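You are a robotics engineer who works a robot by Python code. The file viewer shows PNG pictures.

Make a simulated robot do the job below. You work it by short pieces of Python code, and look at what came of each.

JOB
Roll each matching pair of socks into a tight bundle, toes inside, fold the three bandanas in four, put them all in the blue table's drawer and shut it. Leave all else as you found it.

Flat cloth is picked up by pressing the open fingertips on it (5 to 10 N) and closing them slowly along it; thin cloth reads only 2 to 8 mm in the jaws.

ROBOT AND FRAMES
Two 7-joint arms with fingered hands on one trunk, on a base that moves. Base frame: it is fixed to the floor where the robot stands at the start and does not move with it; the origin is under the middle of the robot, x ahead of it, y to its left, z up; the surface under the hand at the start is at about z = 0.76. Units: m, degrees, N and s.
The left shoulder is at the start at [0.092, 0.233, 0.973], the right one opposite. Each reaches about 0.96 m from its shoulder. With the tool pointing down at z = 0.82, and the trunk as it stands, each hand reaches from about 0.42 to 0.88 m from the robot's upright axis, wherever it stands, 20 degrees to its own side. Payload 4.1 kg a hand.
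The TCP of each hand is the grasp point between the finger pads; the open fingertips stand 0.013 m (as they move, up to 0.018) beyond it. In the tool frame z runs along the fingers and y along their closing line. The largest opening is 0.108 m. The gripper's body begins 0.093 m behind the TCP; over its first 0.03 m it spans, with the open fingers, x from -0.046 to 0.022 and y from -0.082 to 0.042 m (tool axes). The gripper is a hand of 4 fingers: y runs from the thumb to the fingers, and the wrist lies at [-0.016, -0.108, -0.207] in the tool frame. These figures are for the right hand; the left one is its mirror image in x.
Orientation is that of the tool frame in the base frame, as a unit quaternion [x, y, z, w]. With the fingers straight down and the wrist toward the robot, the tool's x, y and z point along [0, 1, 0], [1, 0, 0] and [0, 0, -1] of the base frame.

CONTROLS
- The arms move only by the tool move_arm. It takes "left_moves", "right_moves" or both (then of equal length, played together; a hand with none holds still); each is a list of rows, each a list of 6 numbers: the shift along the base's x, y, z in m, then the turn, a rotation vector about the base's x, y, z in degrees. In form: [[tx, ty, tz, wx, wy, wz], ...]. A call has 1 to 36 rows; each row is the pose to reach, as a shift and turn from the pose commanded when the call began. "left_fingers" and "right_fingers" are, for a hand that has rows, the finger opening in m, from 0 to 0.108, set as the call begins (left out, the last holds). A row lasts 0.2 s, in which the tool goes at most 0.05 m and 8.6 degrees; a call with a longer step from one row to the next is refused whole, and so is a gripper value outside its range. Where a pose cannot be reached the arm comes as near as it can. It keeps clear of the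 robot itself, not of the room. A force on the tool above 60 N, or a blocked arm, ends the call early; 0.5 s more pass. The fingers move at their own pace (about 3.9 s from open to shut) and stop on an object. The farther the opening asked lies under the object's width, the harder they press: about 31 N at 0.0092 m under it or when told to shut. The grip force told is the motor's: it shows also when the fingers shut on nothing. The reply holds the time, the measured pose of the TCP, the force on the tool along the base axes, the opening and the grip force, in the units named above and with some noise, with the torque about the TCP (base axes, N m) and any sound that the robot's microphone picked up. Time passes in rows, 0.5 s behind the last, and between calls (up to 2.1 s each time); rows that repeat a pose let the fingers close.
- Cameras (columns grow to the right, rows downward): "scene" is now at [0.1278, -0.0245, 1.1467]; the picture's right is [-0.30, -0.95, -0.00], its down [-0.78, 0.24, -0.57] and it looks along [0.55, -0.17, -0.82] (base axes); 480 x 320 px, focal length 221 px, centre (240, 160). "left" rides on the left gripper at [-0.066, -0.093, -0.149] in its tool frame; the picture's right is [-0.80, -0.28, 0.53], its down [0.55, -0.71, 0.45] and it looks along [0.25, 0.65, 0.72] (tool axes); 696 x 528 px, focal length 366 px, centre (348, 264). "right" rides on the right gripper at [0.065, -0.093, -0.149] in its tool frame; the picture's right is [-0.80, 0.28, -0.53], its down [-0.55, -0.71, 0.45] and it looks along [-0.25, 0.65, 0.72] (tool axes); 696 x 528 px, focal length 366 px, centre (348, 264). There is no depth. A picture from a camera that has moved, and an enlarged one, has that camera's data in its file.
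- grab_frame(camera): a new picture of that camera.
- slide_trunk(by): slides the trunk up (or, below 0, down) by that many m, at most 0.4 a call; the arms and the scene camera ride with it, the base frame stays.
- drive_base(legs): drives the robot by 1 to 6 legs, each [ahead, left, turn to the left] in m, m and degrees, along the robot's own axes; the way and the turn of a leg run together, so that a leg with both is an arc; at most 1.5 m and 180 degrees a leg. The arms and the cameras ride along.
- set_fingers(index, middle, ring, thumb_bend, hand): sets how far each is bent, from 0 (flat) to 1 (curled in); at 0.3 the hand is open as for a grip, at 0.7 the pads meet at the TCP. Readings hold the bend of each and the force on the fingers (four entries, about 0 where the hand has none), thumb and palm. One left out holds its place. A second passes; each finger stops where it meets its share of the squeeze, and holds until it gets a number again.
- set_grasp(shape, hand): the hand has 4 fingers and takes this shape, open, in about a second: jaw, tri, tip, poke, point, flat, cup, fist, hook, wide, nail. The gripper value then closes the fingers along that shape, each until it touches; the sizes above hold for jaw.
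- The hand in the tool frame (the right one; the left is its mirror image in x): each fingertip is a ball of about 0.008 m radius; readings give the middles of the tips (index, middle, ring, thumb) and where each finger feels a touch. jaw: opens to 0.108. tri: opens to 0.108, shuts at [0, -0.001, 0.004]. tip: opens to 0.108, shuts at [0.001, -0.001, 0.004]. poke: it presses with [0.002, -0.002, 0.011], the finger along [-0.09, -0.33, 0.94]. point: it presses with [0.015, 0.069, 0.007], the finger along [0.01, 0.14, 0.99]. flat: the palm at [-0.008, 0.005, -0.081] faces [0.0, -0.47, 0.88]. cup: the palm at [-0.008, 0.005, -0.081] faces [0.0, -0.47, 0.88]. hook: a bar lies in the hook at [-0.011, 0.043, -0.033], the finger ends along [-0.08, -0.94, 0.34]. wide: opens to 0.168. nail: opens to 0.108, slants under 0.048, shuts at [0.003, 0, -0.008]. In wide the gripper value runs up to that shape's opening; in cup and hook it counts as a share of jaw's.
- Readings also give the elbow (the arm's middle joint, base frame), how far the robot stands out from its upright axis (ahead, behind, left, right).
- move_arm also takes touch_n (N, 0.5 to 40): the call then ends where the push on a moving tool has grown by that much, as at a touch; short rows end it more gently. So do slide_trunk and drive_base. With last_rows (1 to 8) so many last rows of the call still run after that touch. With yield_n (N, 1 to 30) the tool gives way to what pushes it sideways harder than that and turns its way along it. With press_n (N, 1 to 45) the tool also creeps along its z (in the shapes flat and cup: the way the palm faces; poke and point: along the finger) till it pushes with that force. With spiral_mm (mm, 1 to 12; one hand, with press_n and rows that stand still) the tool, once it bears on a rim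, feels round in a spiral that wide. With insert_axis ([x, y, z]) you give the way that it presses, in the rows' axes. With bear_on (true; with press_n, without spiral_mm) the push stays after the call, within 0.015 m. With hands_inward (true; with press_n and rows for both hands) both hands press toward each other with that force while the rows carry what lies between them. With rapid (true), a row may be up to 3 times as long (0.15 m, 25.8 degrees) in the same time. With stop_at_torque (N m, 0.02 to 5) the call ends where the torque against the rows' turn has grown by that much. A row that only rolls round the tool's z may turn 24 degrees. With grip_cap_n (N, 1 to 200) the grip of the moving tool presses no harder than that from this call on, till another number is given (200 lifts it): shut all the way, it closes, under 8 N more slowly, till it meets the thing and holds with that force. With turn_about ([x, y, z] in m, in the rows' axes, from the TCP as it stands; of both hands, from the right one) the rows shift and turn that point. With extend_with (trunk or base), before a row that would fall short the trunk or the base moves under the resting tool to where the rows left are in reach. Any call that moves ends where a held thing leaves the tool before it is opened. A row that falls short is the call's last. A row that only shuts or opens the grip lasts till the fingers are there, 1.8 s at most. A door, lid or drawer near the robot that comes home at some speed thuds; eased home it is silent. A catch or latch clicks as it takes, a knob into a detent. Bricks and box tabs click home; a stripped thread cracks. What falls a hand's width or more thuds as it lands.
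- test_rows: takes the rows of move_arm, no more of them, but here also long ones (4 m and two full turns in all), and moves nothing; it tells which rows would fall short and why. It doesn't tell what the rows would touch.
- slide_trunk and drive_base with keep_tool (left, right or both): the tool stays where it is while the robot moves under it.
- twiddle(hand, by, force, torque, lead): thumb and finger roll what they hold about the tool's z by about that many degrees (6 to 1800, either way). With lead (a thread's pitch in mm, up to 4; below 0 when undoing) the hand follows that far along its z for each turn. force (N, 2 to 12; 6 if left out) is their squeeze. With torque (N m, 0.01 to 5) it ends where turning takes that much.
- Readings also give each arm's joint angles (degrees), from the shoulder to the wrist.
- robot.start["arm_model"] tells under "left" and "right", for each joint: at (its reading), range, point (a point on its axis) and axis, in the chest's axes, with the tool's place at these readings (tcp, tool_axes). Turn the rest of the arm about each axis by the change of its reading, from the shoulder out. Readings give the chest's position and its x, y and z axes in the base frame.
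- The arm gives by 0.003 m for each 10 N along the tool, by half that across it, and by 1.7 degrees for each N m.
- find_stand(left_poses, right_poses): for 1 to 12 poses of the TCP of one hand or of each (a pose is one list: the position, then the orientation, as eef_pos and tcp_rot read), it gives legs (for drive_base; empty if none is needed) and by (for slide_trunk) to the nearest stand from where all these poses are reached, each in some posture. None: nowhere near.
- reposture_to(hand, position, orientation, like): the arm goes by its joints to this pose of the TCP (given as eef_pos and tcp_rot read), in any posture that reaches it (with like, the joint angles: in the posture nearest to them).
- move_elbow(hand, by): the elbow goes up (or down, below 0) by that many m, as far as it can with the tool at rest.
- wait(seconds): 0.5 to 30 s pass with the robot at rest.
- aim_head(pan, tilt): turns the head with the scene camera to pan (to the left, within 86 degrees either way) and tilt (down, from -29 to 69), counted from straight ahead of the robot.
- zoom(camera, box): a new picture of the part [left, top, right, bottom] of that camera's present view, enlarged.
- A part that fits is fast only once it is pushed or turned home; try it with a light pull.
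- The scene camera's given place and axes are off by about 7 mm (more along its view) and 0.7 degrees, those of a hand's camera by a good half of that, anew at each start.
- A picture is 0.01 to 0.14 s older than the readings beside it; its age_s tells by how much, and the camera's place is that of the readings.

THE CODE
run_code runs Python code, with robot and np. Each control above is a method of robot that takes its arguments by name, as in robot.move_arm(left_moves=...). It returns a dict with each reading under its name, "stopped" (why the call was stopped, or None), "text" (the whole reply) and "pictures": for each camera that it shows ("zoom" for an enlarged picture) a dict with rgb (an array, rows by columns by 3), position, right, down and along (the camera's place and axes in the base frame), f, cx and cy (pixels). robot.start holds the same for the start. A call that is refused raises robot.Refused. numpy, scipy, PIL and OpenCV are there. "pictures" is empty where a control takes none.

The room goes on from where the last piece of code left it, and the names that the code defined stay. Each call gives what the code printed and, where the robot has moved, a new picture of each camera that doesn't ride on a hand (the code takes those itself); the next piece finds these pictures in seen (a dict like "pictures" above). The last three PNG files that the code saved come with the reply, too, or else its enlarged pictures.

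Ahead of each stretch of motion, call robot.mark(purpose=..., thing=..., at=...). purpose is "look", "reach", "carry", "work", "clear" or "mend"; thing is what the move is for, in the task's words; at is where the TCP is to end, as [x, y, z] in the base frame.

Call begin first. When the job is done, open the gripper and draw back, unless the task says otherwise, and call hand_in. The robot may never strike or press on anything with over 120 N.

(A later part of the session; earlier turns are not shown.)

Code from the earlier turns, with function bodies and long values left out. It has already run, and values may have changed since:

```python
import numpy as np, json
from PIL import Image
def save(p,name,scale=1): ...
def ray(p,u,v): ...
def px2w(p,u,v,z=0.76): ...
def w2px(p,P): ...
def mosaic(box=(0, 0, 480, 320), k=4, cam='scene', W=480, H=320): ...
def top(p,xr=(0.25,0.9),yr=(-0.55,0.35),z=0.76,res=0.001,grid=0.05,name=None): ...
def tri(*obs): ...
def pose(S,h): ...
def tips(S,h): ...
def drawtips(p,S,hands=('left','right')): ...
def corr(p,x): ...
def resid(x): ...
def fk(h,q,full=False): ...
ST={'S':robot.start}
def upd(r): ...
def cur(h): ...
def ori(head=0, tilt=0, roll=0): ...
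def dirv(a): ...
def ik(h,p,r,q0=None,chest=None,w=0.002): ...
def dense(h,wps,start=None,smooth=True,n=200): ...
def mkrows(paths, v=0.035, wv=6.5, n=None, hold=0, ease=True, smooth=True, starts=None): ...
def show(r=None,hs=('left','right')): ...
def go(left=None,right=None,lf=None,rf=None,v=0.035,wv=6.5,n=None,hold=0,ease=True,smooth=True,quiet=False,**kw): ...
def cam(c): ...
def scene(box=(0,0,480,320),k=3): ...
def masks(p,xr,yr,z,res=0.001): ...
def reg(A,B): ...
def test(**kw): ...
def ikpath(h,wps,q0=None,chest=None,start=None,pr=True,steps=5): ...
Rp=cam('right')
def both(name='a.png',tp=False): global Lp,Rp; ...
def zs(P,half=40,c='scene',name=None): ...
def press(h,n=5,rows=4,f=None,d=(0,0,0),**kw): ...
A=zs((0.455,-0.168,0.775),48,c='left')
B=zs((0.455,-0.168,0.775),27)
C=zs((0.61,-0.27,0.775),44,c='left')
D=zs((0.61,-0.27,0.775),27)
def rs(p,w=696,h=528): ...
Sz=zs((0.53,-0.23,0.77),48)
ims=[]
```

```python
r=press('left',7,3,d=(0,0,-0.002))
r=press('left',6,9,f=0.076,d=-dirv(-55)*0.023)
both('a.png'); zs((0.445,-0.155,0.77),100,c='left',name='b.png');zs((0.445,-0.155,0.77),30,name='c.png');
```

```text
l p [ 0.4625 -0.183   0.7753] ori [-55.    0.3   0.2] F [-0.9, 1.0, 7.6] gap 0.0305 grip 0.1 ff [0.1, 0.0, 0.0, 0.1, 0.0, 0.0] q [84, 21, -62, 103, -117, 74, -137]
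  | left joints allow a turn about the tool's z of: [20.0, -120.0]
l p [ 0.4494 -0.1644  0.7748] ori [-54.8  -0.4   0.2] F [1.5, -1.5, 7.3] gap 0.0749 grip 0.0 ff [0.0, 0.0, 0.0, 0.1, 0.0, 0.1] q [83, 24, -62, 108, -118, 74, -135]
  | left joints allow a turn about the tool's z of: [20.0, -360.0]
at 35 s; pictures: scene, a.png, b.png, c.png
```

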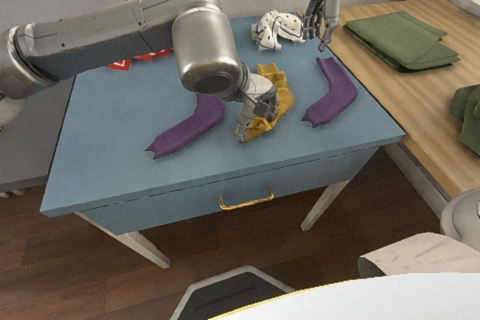

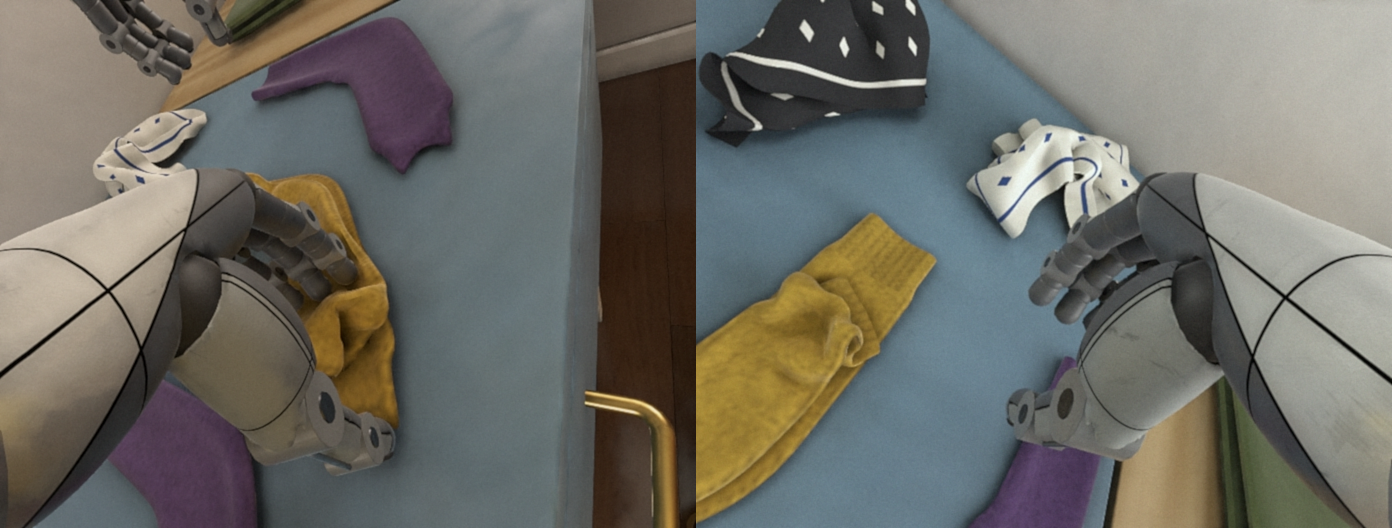

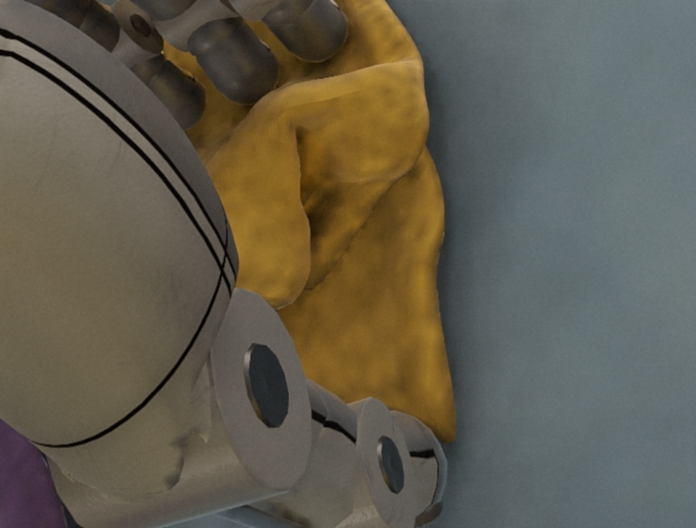

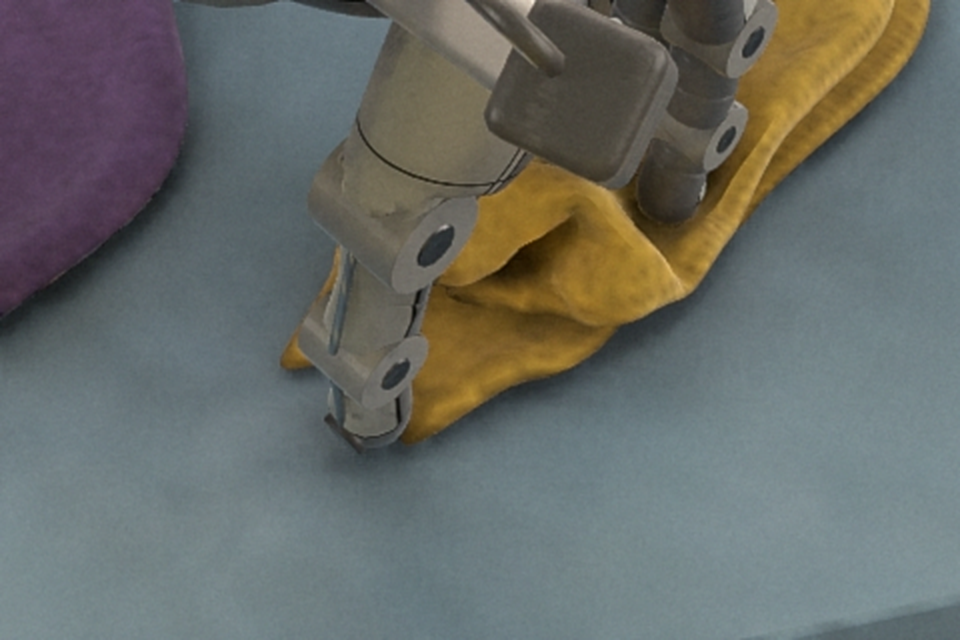

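```python
def at(P,r,tp): return (np.array(P,float)-r.apply(tp),r)
Rz=zs((0.61,-0.27,0.77),80,c='right')
top(Rz,xr=(0.55,0.70),yr=(-0.33,-0.21),z=0.766,res=0.0003,name='t.png',grid=0.01)
FT=np.array([-0.0005,0.030,0.004])
robot.mark(purpose='mend',thing='yellow sock cuff',at=[0.585,-0.26,0.78])
o=ori(-28,8)
r=go(right=[at((0.618,-0.30,0.835),ori(-20,6),FT),at((0.616,-0.276,0.795),o,FT)],v=0.03)
both('a.png'); zs((0.61,-0.27,0.775),80,c='right',name='b.png'); print(tips(ST['S'],'right'))
```

```text
r p [ 0.5901 -0.2617  0.8031] ori [-27.8   7.8  -0.1] F [-1.2, 1.5, 0.8] gap 0.0458 grip 0.0 ff [0.0, 0.0, 0.0, 0.0, 0.0, 0.0] q [66, 66, -45, 108, -116, 101, -103]
  | right joints allow a turn about the tool's z of: [300.0, -50.0]
[[ 0.6204 -0.268   0.7939]
 [ 0.6111 -0.2839  0.7947]
 [ 0.6048 -0.2997  0.799 ]
 [ 0.561  -0.2501  0.8038]]
at 37 s; pictures: scene, t.png, a.png, b.png
```

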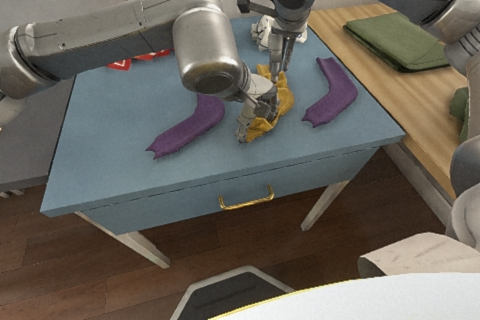

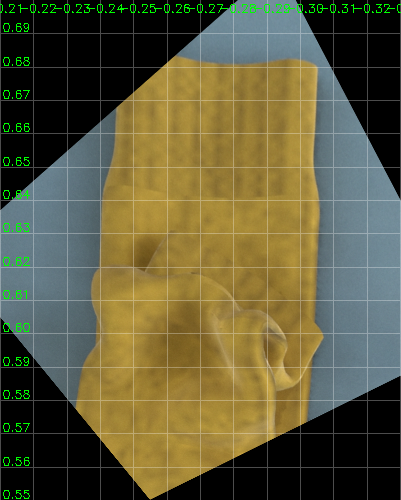

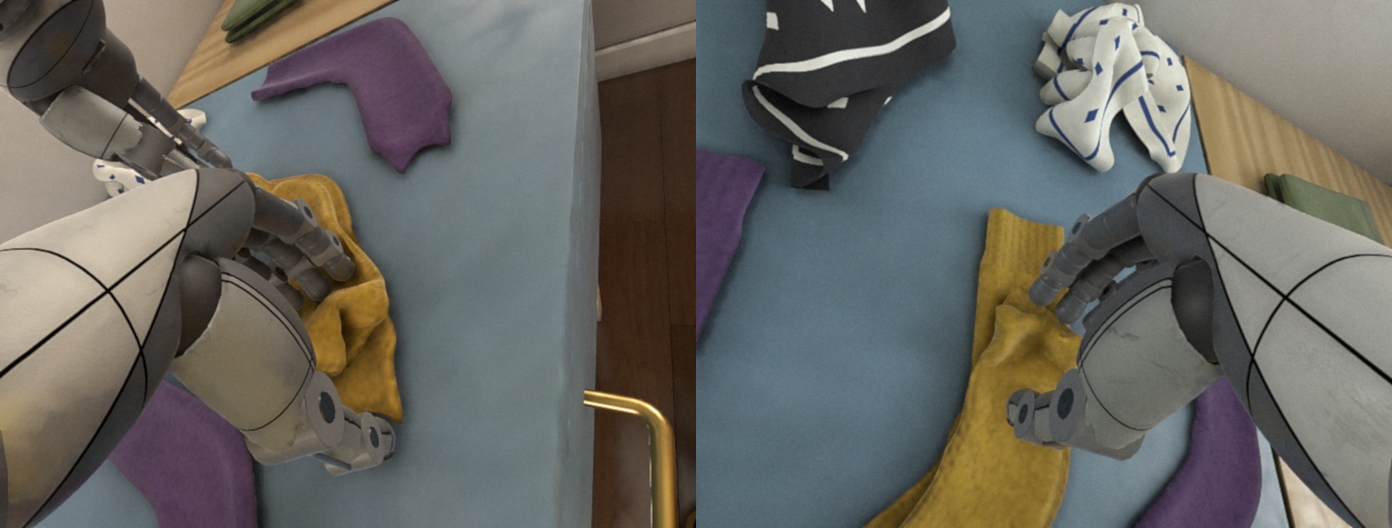

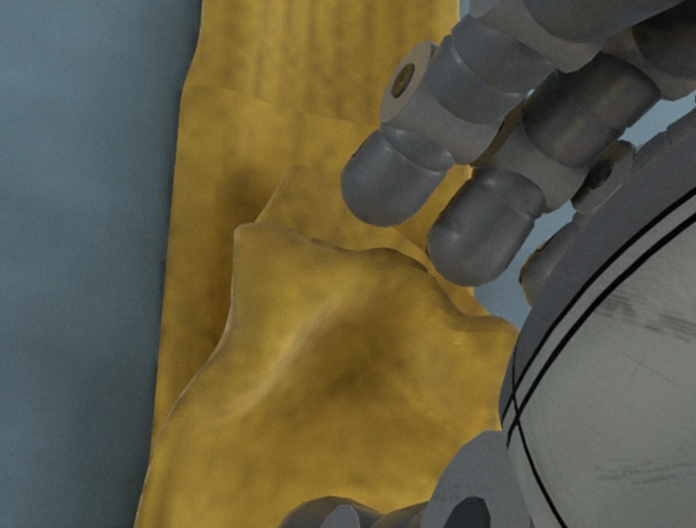

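```python
r=go(right=[at((0.615,-0.276,0.783),o,FT),at((0.610,-0.274,0.7725),o,FT)],v=0.012,quiet=True)
r=press('right',4,3)
zs((0.61,-0.27,0.775),80,c='right',name='b.png'); print(tips(ST['S'],'right'))
z=tips(ST['S'],'right')[:2,2].mean()
r=go(right=[at((0.638,-0.275,z),ori(-18,8),FT)],n=6,press_n=4)
both('a.png'); zs((0.625,-0.27,0.77),90,c='right',name='c.png');
```

```text
r p [ 0.5844 -0.2597  0.7816] ori [-27.7   7.7  -0.1] F [0.6, 1.9, 3.0] gap 0.0475 grip 0.1 ff [0.1, 0.0, 0.0, 0.0, 0.0, 0.0] q [64, 66, -46, 110, -118, 99, -102]
  | right joints allow a turn about the tool's z of: [300.0, -50.0]
[[ 0.6147 -0.2653  0.7732]
 [ 0.6059 -0.2824  0.7736]
 [ 0.5992 -0.2976  0.7776]
 [ 0.5552 -0.2481  0.7822]]
r p [ 0.6099 -0.2646  0.7799] ori [-18.3   8.1   0.2] F [-2.9, 3.1, 5.5] gap 0.0458 grip 0.1 ff [0.0, 0.0, 0.0, 0.1, 0.0, 0.1] q [64, 66, -46, 105, -117, 92, -115]
  | right joints allow a turn about the tool's z of: [310.0, -40.0]
at 42 s; pictures: scene, b.png, a.png, c.png
```

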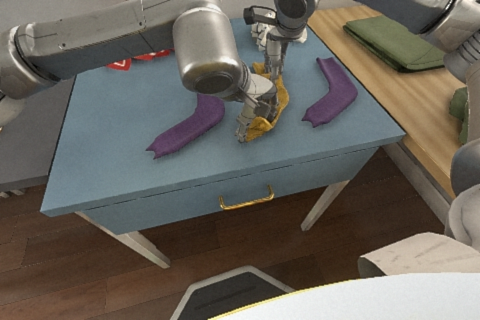

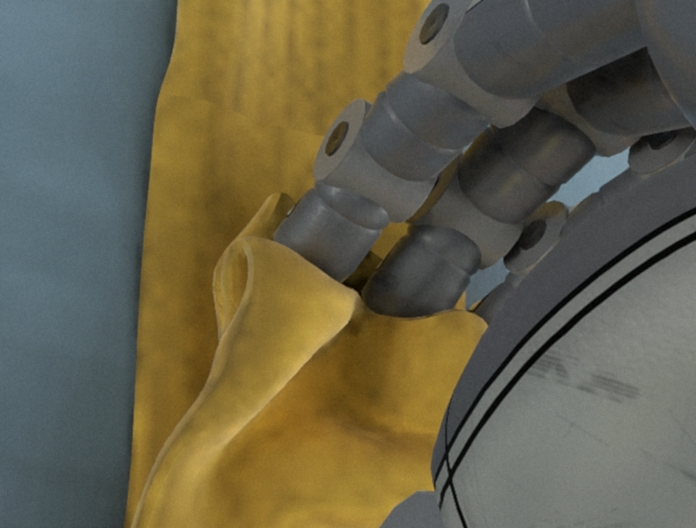

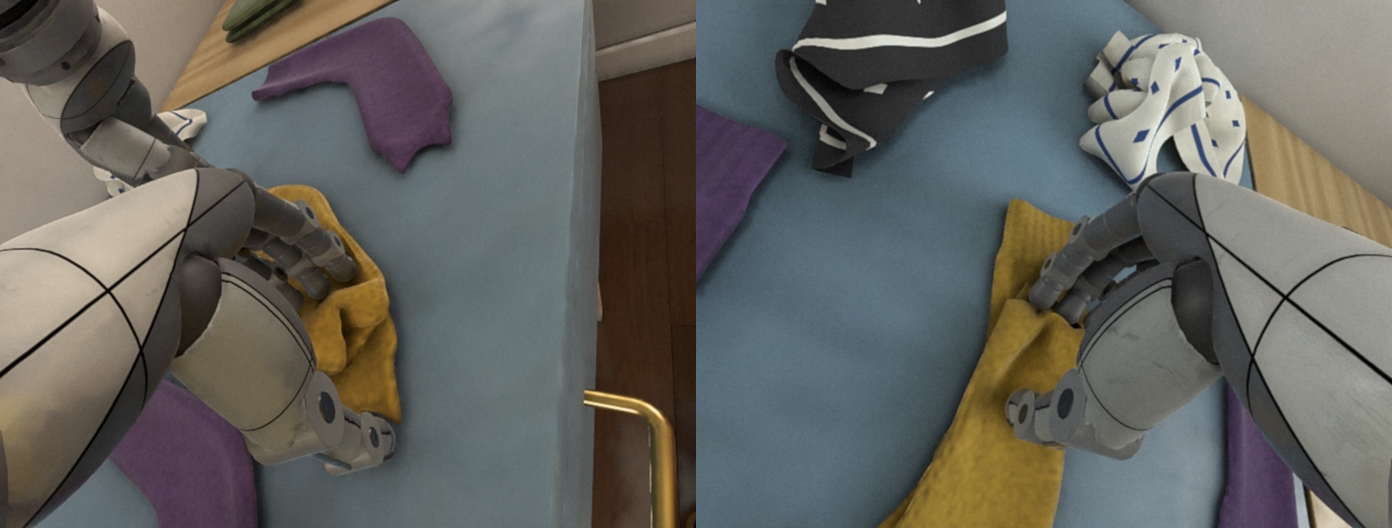

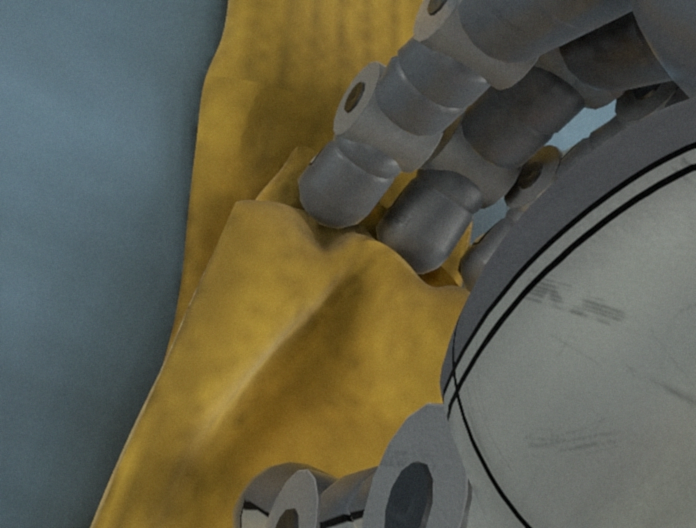

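```python
r=go(right=[at((0.663,-0.277,z),ori(-10,8),FT)],n=6,press_n=3)
both('a.png'); zs((0.645,-0.27,0.77),90,c='right',name='c.png'); zs((0.53,-0.23,0.77),48,name='b.png');
```

```text
r p [ 0.6341 -0.2719  0.7803] ori [-9.8  8.  -0.1] F [-4.0, 4.2, 5.5] gap 0.0468 grip 0.0 ff [0.0, 0.0, 0.1, 0.0, 0.0, 0.1] q [64, 66, -46, 100, -115, 86, -127]
  | right joints allow a turn about the tool's z of: [320.0, -30.0]
at 43 s; pictures: scene, a.png, c.png, b.png
```

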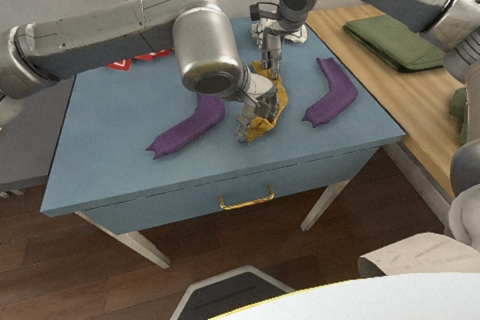

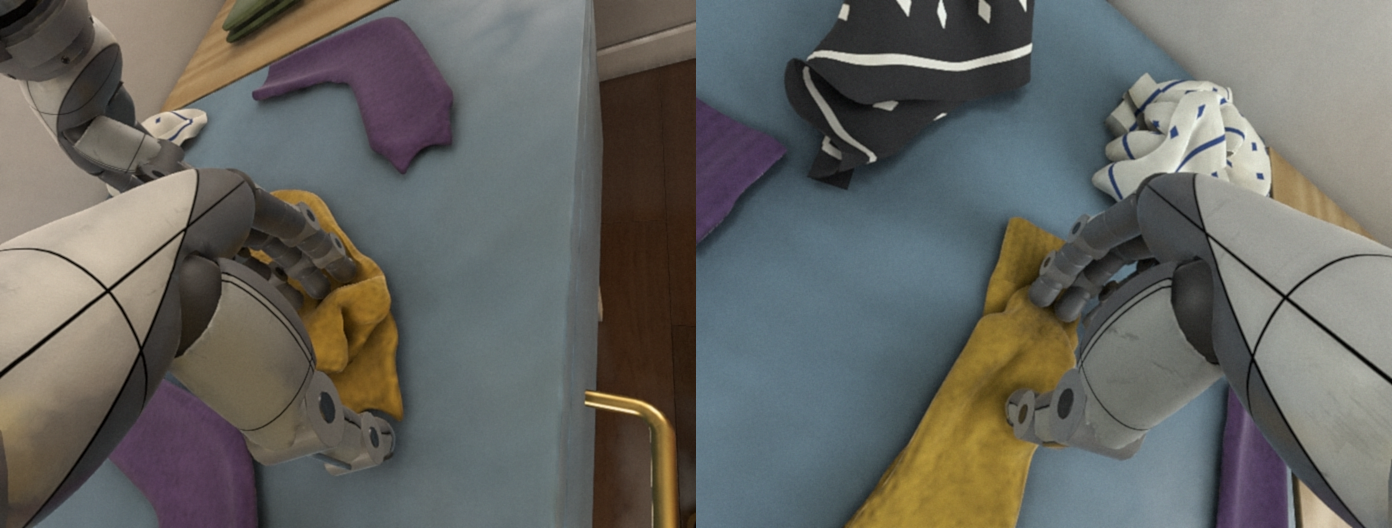

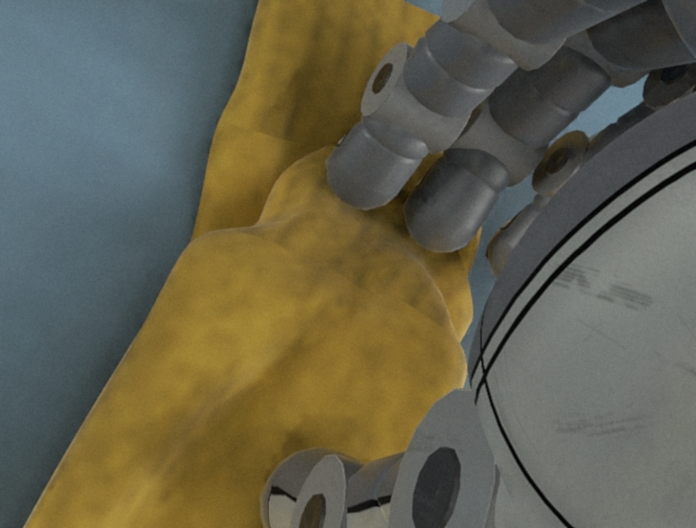

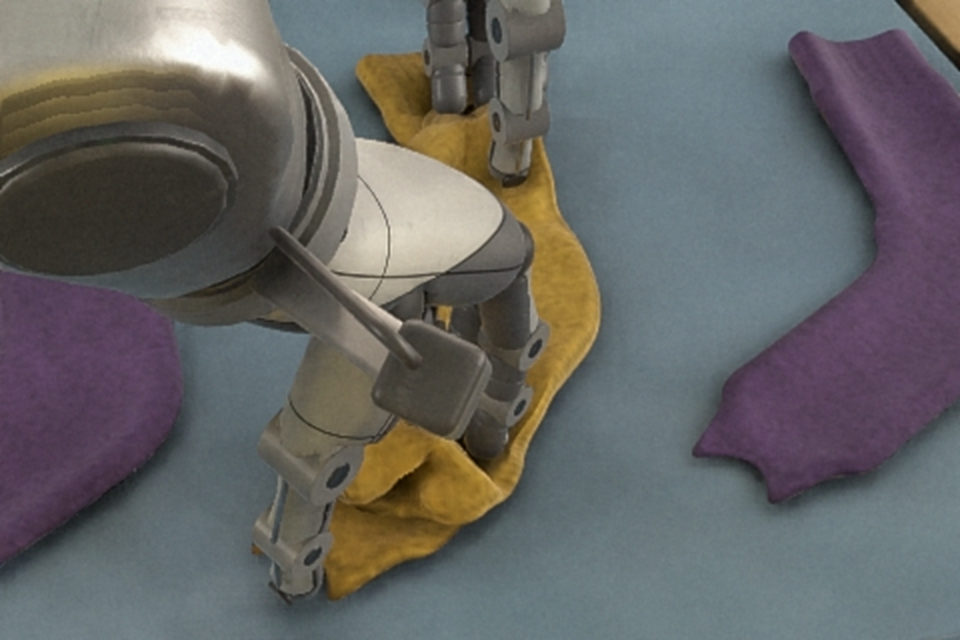

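```python
r=go(right=[at((0.68,-0.281,z),ori(-8,8),FT)],n=4,press_n=3)
zs((0.655,-0.27,0.77),90,c='right',name='c.png')
robot.mark(purpose='mend',thing='yellow sock toe',at=[0.47,-0.19,0.785])
p,q=cur('left')
TH=np.array([0.003,-0.030,0.003])
r=go(left=[(p+[0,0,0.02],None),at((0.447,-0.153,0.815),ori(-55,-8),TH)],lf=0.045,v=0.015)
both('a.png'); zs((0.455,-0.165,0.77),80,c='left',name='b.png');
```

```text
r p [ 0.651  -0.2761  0.7802] ori [-8.   8.2  0.3] F [-3.2, 3.1, 4.7] gap 0.0462 grip 0.1 ff [0.0, 0.0, 0.0, 0.0, 0.1, 0.1] q [64, 65, -46, 96, -114, 84, -131]
  | right joints allow a turn about the tool's z of: [160.0, -30.0]
l p [ 0.4604 -0.1781  0.8192] ori [-54.9  -7.1  -0.2] F [0.0, 2.0, -0.7] gap 0.0461 grip 0.1 ff [0.0, 0.0, 0.1, 0.0, 0.1, 0.0] q [85, 25, -59, 109, -119, 72, -134]
  | left joints allow a turn about the tool's z of: [20.0, -140.0]
at 46 s; pictures: scene, c.png, a.png, b.png
```

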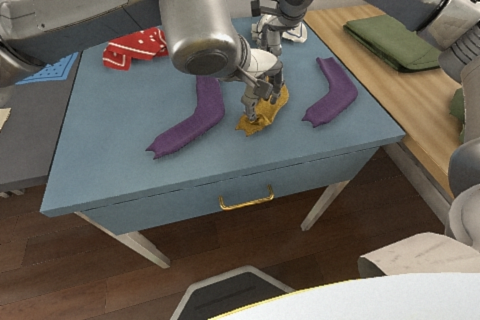

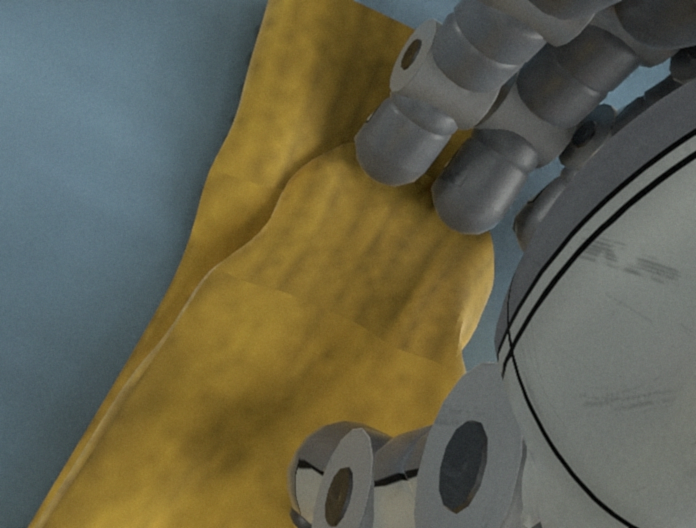

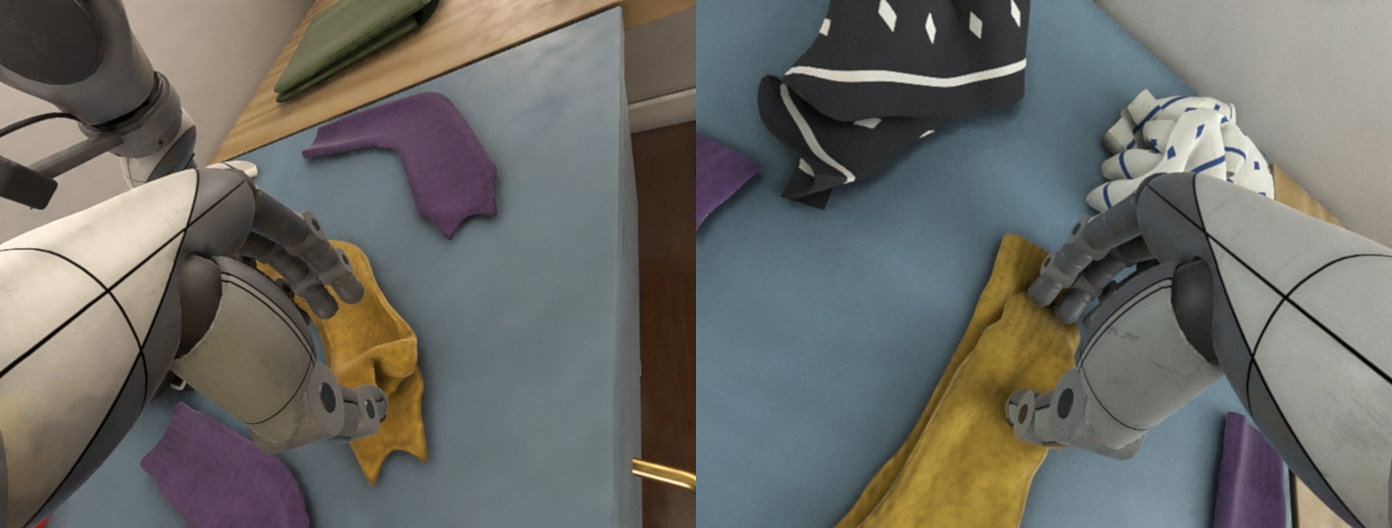

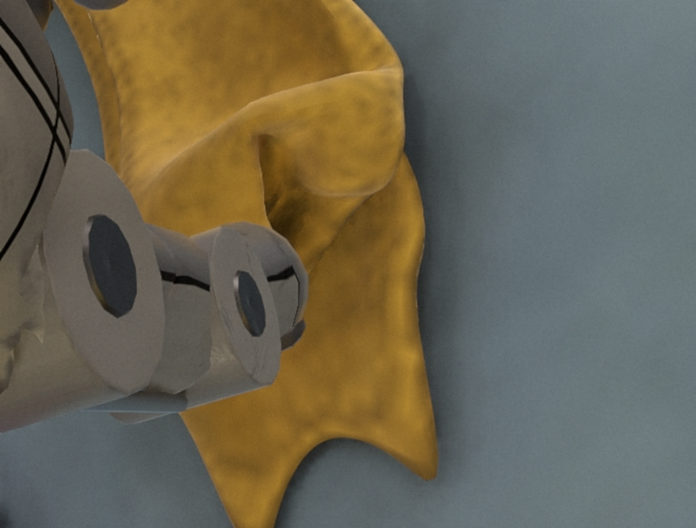

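```python
def tops(ps,xr,yr,z=0.766,res=0.0003,grid=0.01,name='t.png'):
    ims=[]
    for p in ps:
        top(p,xr=xr,yr=yr,z=z,res=res,name='_t.tmp.png',grid=grid); ims.append(np.asarray(Image.open('_t.tmp.png')))
    import os; os.remove('_t.tmp.png')
    Image.fromarray(np.hstack(ims)).save(name)
A=zs((0.455,-0.165,0.77),100,c='left'); B=zs((0.46,-0.17,0.77),27,name='b.png')
tops([A,B],(0.40,0.53),(-0.24,-0.10),res=0.0002,grid=0.02)
```

```text
at 46 s; pictures: b.png, t.png
```

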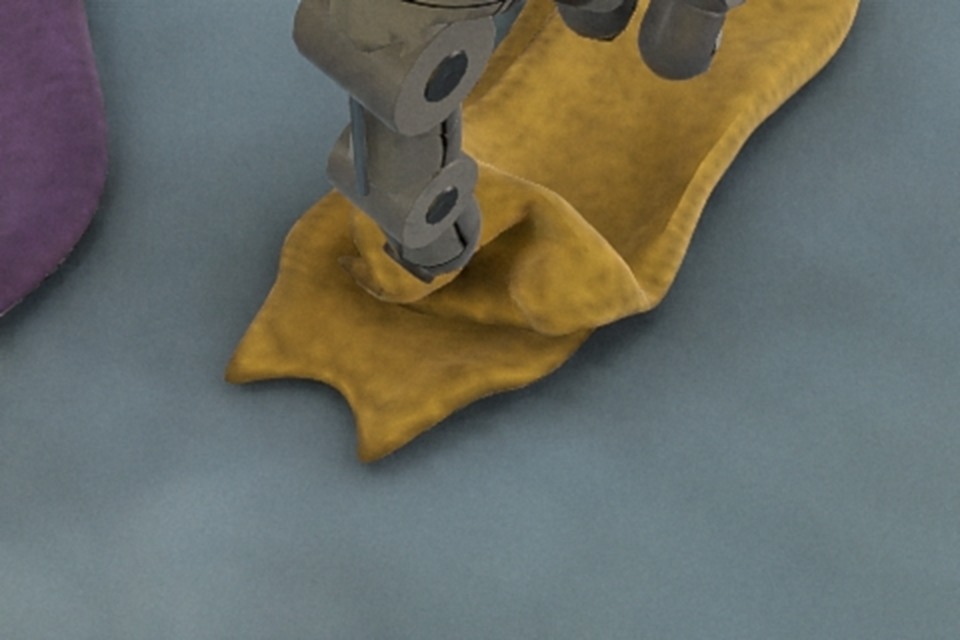

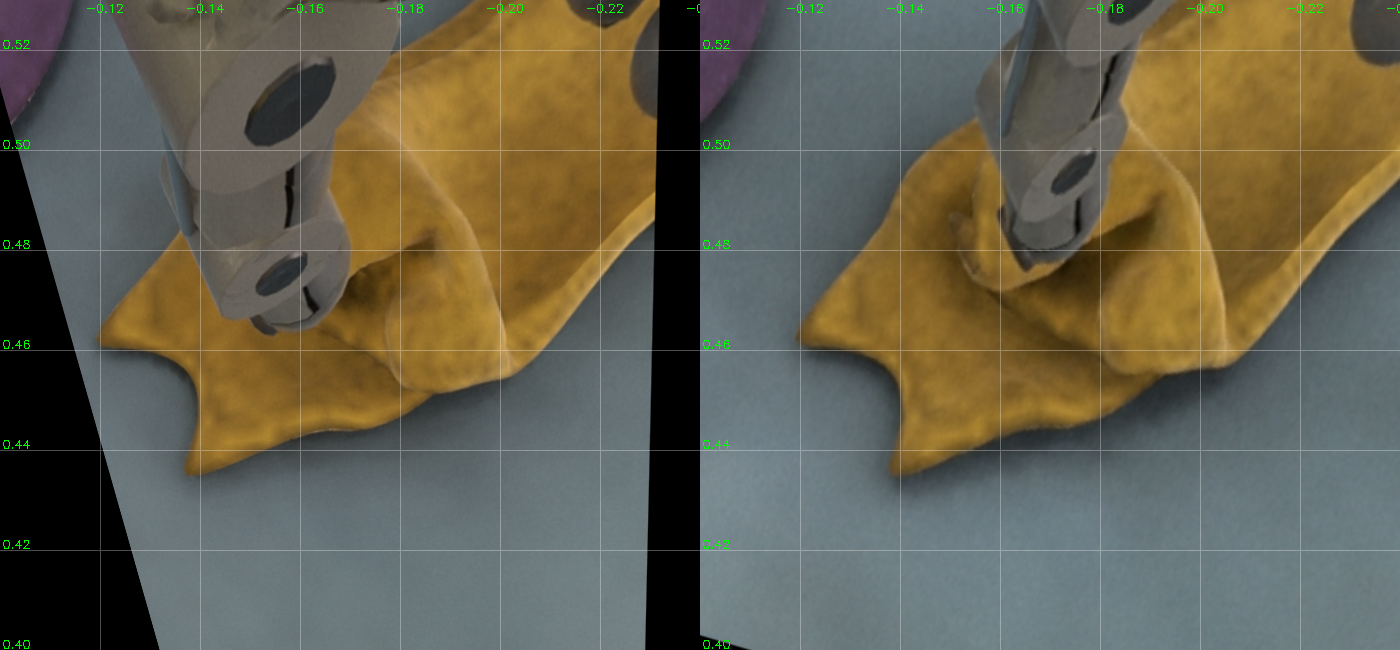

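```python
o=ori(-52,-9)
r=go(left=[at((0.466,-0.172,0.79),o,TH),at((0.470,-0.175,0.7725),o,TH)],v=0.012,quiet=True)
r=press('left',5,3); print(tips(ST['S'],'left'))
z=tips(ST['S'],'left')[3,2]
r=go(left=[at((0.436,-0.14,z),o,TH)],n=9,press_n=4.5)
both('a.png'); A=zs((0.45,-0.155,0.77),100,c='left',name='c.png'); B=zs((0.46,-0.17,0.77),35,name='b.png')
```

```text
l p [ 0.4857 -0.1997  0.7809] ori [-52.3  -8.7  -0.1] F [0.1, 0.4, 4.5] gap 0.044 grip 0.1 ff [0.1, 0.0, 0.1, 0.0, 0.0, 0.0] q [83, 22, -62, 104, -126, 69, -132]
  | left joints allow a turn about the tool's z of: [20.0, -120.0]
[[ 0.4974 -0.2294  0.7825]
 [ 0.5123 -0.2173  0.7817]
 [ 0.5257 -0.2064  0.7854]
 [ 0.4705 -0.1746  0.7727]]
l p [ 0.4529 -0.1662  0.7798] ori [-51.8  -9.2   0.3] F [3.6, -3.5, 9.1] gap 0.0451 grip 0.0 ff [0.1, 0.1, 0.0, 0.1, 0.1, 0.0] q [82, 26, -62, 114, -128, 72, -126]
  | left joints allow a turn about the tool's z of: [30.0, -160.0]
at 51 s; pictures: scene, a.png, c.png, b.png
```

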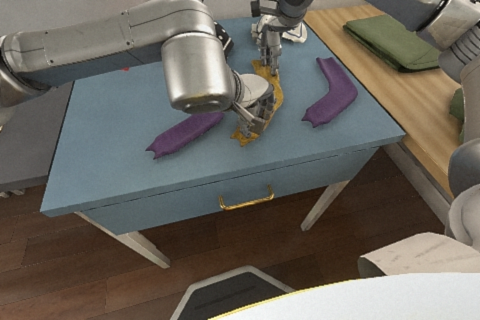

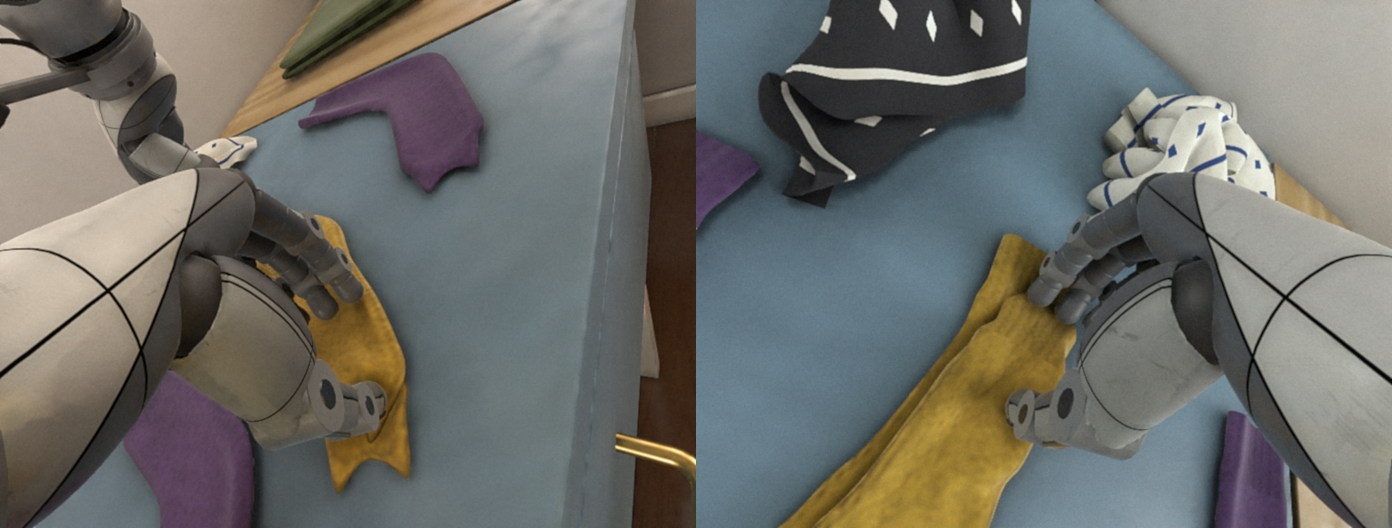

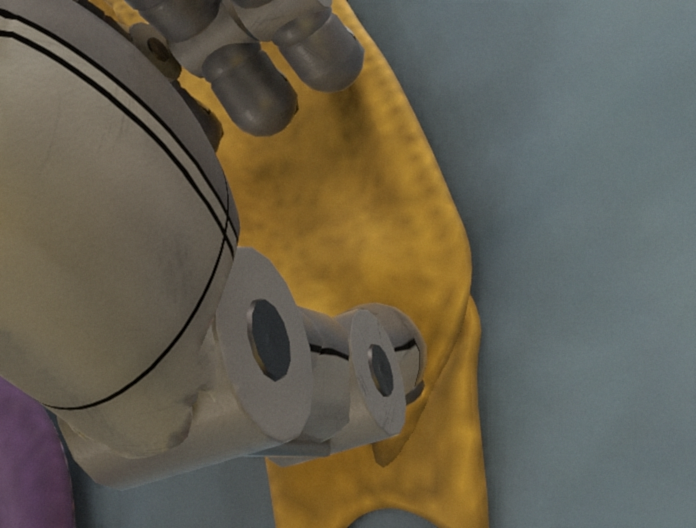

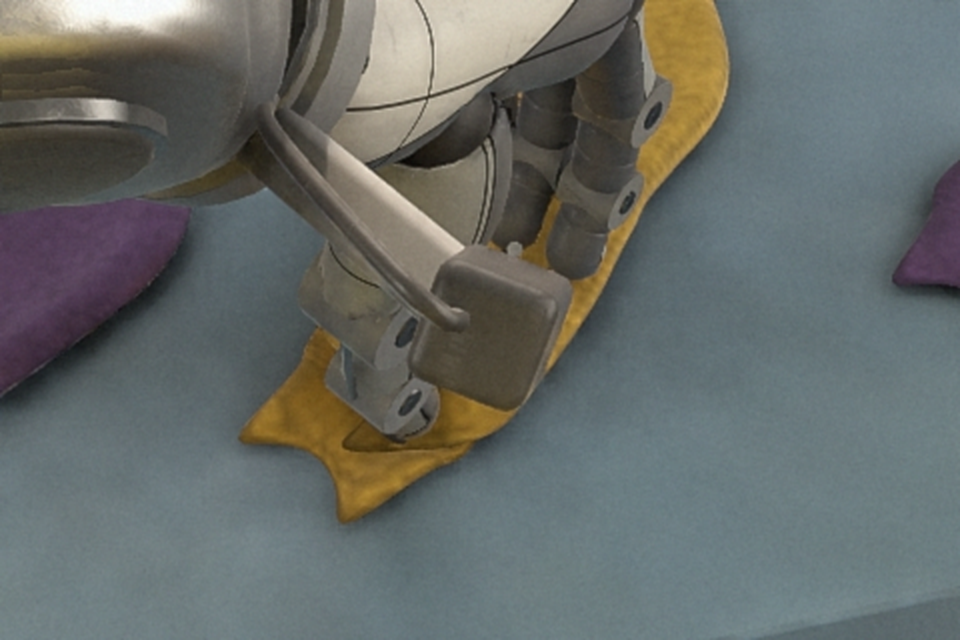

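```python
robot.mark(purpose='clear',thing='yellow socks',at=[0.43,-0.09,0.84])
pl,ql=cur('left'); pr_,qr=cur('right')
r=go(left=[(pl+[0.008,-0.007,0.001],None),(pl+[0.008,-0.005,0.03],None),((0.43,-0.075,0.85),ori(-50,-5))],right=[(pr_+[-0.004,0.001,0.001],None),(pr_+[-0.004,-0.002,0.03],None),((0.62,-0.36,0.85),ori(-5,3))],v=0.03,rf=0.03)
both('a.png'); B=zs((0.53,-0.22,0.77),50,name='b.png'); A=zs((0.53,-0.22,0.77),130,c='left')
tops([A,B],(0.39,0.73),(-0.33,-0.09),res=0.0004,grid=0.02)
```

```text
l p [ 0.429  -0.0746  0.8463] ori [-50.   -5.2  -0.3] F [-0.4, 0.7, 1.3] gap 0.0461 grip 0.0 ff [0.0, 0.0, 0.1, 0.1, 0.1, 0.0] q [84, 38, -54, 124, -112, 78, -127]
r p [ 0.6192 -0.3601  0.8481] ori [-5.2  3.2 -0.3] F [-0.4, 2.1, 0.2] gap 0.0321 grip 0.0 ff [0.0, 0.0, 0.0, 0.1, 0.1, 0.1] q [60, 80, -40, 100, -106, 79, -141]
  | left joints allow a turn about the tool's z of: [30.0, -360.0] | right joints allow a turn about the tool's z of: [330.0, -20.0]
at 54 s; pictures: scene, a.png, b.png, t.png
```

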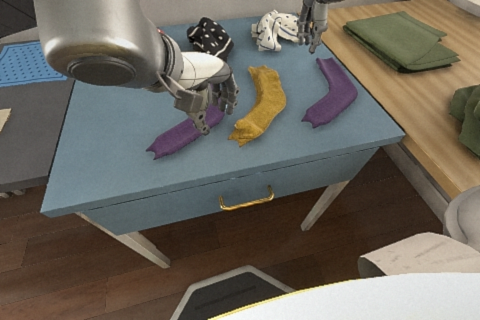

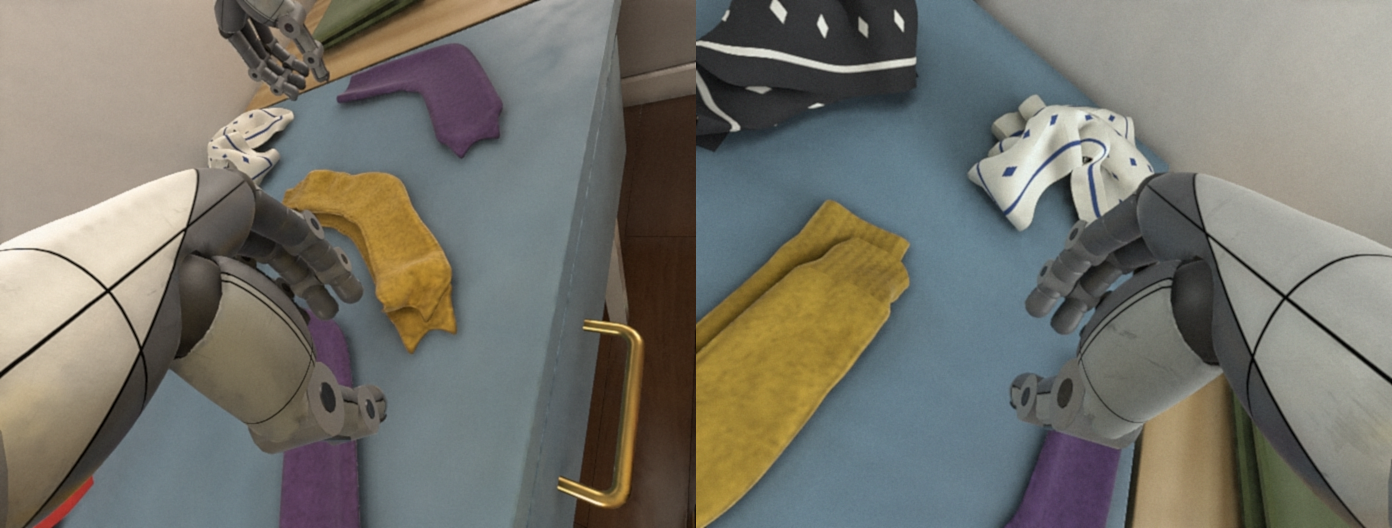

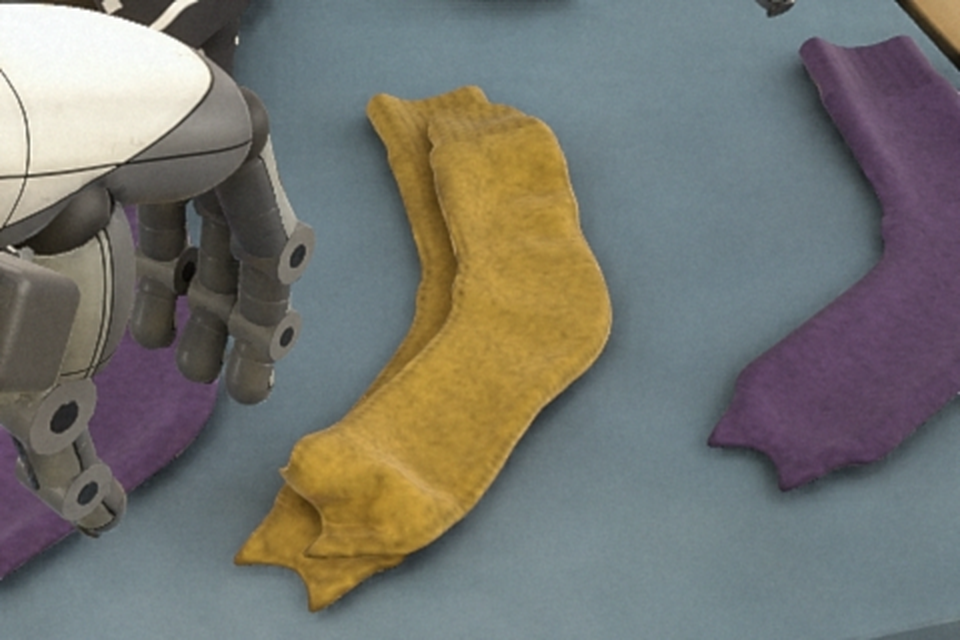

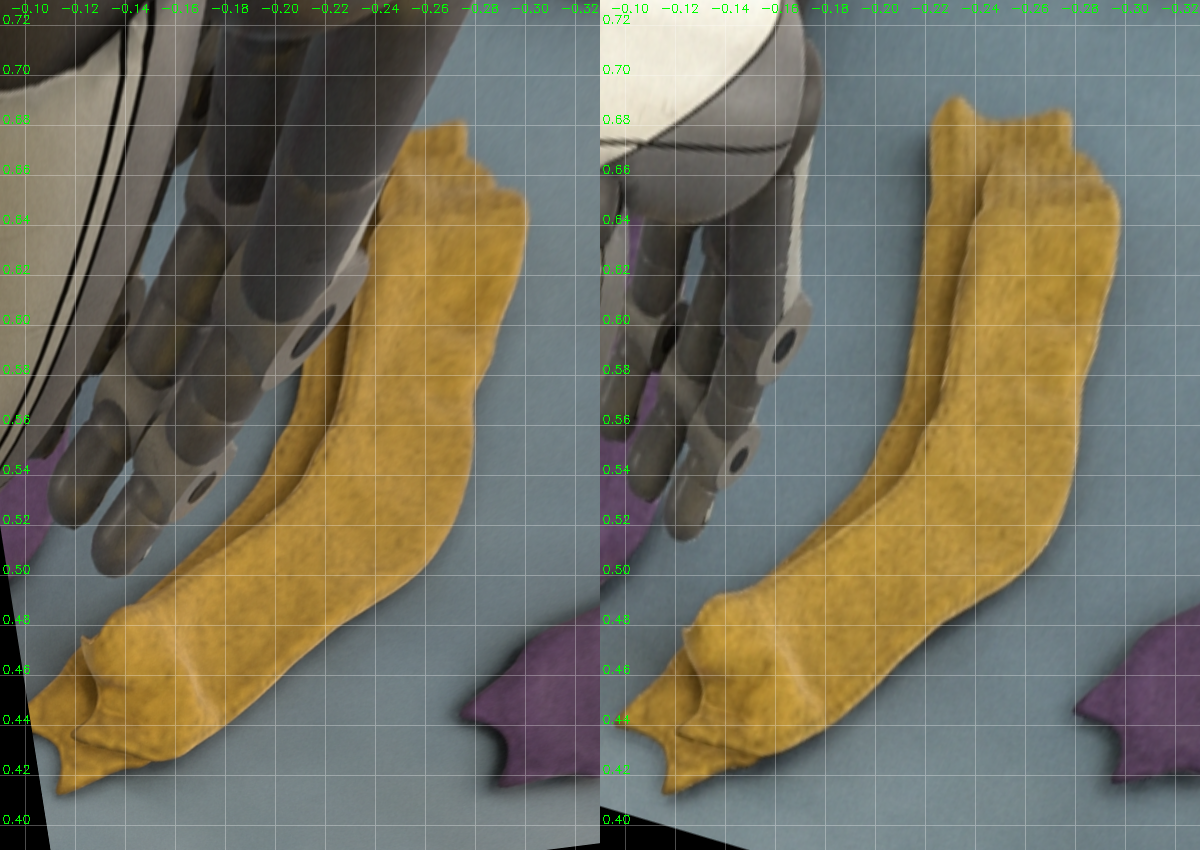

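```python
pR,rR=cur('right')
def toolpt(u,v,x):
    d=rR.inv().apply(ray(Rp,u,v)); o=rR.inv().apply(Rp['position']-pR); return o+d*(x-o[0])/d[0]
for n,uv,x in [('shut PIP',(374,247),0.018),('shut DIP',(342,290),0.018),('.032 PIP',(379,235),0.018),('.032 DIP',(348,272),0.018),('.046 PIP',(382,230),0.018),('.046 DIP',(353,263),0.018),('open PIP',(387,226),0.018),('open DIP',(363,243),0.018),
  ('shut thMCP',(370,362),0.017),('shut thIP',(338,355),0.012),('.046 thMCP',(368,403),0.016),('.046 thIP',(327,411),0.010),('open thMCP',(369,400),0.0154),('open thIP',(321,454),0.007)]:
    print(n,toolpt(*uv,x))
P=np.array([0.452,-0.145,0.79])
ikpath('right',[((0.52,-0.27,0.83),ori(-30)),(P,ori(-53,0))]+[(P,ori(-53,t)) for t in(-20,20,40,60,75)])
test(right=[((0.52,-0.27,0.83),ori(-30)),(P,ori(-53,0))]+[(P,ori(-53,t)) for t in(-20,20,40,60,75)],left=[((0.45,0.1,0.86),ori(-30))]*7)
ikpath('left',[(P,ori(-53,t)) for t in(0,-20,20,40,60,75)])
test(left=[(P,ori(-53,t)) for t in(0,-20,20,40,60,75)]);
```

```text
shut PIP [ 0.018   0.0324 -0.0342]
shut DIP [ 0.018   0.0153 -0.0139]
.032 PIP [ 0.018   0.0406 -0.0352]
.032 DIP [ 0.018   0.0286 -0.0124]
.046 PIP [ 0.018   0.0432 -0.0367]
.046 DIP [ 0.018   0.034  -0.0145]
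open PIP [ 0.018   0.0429 -0.0409]
open DIP [ 0.018   0.0474 -0.0178]
shut thMCP [ 0.017  -0.0382 -0.0594]
shut thIP [ 0.012  -0.0211 -0.0219]
.046 thMCP [ 0.016  -0.0518 -0.0628]
.046 thIP [ 0.01   -0.0449 -0.0248]
open thMCP [ 0.0154 -0.0504 -0.0619]
open thIP [ 0.007  -0.0591 -0.0248]
r [ 0.52 -0.27  0.83] [-30.   0.   0.] [  67   72  -43  125 -116  107  -92] err 0.000 0.0 elb [ 0.32 -0.54  0.99]
r [ 0.452 -0.145  0.79 ] [-53.   0.   0.] [  94   49  -79  125 -101  113  -35] err 0.000 0.0 elb [ 0.43 -0.39  1.06]
r [ 0.452 -0.145  0.79 ] [-53. -20.   0.] [ 111   34 -101  125  -99  113  -19] err 0.000 0.0 elb [ 0.44 -0.27  1.13]
r [ 0.452 -0.145  0.79 ] [-53.  20.  -0.] [100  61 -89 122 -88  88 -48] err 0.000 0.0 elb [ 0.38 -0.45  1.11]
r [ 0.452 -0.145  0.79 ] [-53.  40.   0.] [ 91  69 -85 115 -76  78 -65] err 0.000 0.0 elb [ 0.35 -0.5   1.07]
r [ 0.452 -0.145  0.79 ] [-53.  60.   0.] [ 80  73 -82 108 -61  73 -81] err 0.000 0.0 elb [ 0.33 -0.53  1.03]
r [ 0.452 -0.145  0.79 ] [-53.  75.   0.] [ 72  73 -80 103 -49  73 -93] err 0.000 0.0 elb [ 0.32 -0.54  0.99]
every row is in reach
left fingertips at the last pose, as now bent (base frame): [[0.472, 0.078, 0.856], [0.481, 0.094, 0.856], [0.49, 0.108, 0.86], [0.425, 0.118, 0.857]]
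right fingertips at the last pose, as now bent (base frame): [[0.46, -0.142, 0.767], [0.446, -0.153, 0.767], [0.435, -0.166, 0.768], [0.447, -0.139, 0.812]]
l [ 0.452 -0.145  0.79 ] [-53.   0.   0.] [  84   26  -61  109 -116   75 -134] err 0.000 0.0 elb [0.47 0.27 0.96]
l [ 0.452 -0.145  0.79 ] [-53. -20.   0.] [  75   31  -59  124 -138   68 -124] err 0.000 0.0 elb [0.46 0.32 0.92]
l [ 0.452 -0.145  0.79 ] [-53.  20.  -0.] [  88   19  -62   92 -101   87 -144] err 0.000 0.0 elb [0.48 0.22 0.97]
l [ 0.452 -0.145  0.79 ] [-53.  40.   0.] [  92   10  -65   72  -91   99 -153] err 0.000 0.0 elb [0.47 0.15 0.98]
l [ 0.452 -0.145  0.79 ] [-53.  60.   0.] [  95    0  -71   50  -85  113 -164] err 0.000 0.0 elb [0.45 0.08 0.98]
l [ 0.452 -0.145  0.79 ] [-53.  75.   0.] [ 104   -5  -96   40  -59  113 -170] err 0.015 2.6 elb [0.43 0.04 1.01]
left hand would fall short: row 6 (row 6: the arm would meet the other arm; short by 0.0 m and 16.0 degrees; no clear posture reaches the last pose from here; it does with the base 0.1 m ahead and 0.0 to the left; it does with the tool turned by [-12.0, -9.0, 0.0] degrees about the base axes; with extend_with the robot looks for a place from which the rows are in reach)
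left fingertips at the last pose, as now bent (base frame): [[0.448, -0.153, 0.76], [0.463, -0.142, 0.76], [0.479, -0.135, 0.76], [0.448, -0.134, 0.819]]
at 54 s; pictures: scene
```

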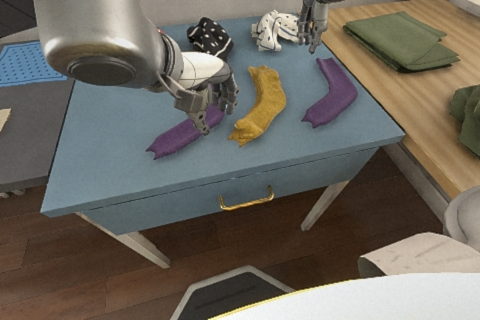

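```python
robot.mark(purpose='reach',thing='yellow socks, toes',at=[0.451,-0.142,0.777])
HD=-53
P=np.array([0.4535,-0.1415,0.777])
r=go(left=[((0.43,0.03,0.86),ori(-45,0)),((0.43,0.11,0.86),ori(-40)),((0.43,0.11,0.86),ori(-40))],right=[((0.54,-0.27,0.85),ori(-30)),(P+[0.003,-0.004,0.035],ori(HD,-1.5)),(P+[0,0,0.012],ori(HD,-1.5))],rf=0.04,v=0.035)
def look(P,hs=75,hl=70,name='a.png'):
    global A,B,C
    A=zs(P,hs,c='right'); C=zs(P,hl,c='left'); B=zs(P,27)
    Image.fromarray(np.hstack([rs(A),rs(C),rs(B,792,528)])).save(name)
look(P,110); print(tips(ST['S'],'right'))
```

```text
l p [0.43   0.1096 0.8599] ori [-40.2  -0.2   0.2] F [-0.8, 0.7, 0.3] gap 0.0461 grip 0.1 ff [0.1, 0.0, 0.1, 0.0, 0.0, 0.1] q [74, 68, -45, 133, -97, 76, -136]
r p [ 0.4542 -0.1419  0.7891] ori [-52.6  -1.5   0.2] F [-0.4, 2.6, -1.2] gap 0.0407 grip 0.0 ff [0.0, 0.0, 0.1, 0.0, 0.0, 0.1] q [100, 48, -86, 126, -99, 108, -32]
  | left joints allow a turn about the tool's z of: [20.0, -70.0] | right joints allow a turn about the tool's z of: [240.0, -110.0]
[[ 0.4778 -0.1596  0.7858]
 [ 0.4634 -0.1698  0.7851]
 [ 0.4507 -0.1801  0.7902]
 [ 0.4361 -0.1207  0.785 ]]
at 58 s; pictures: scene
```

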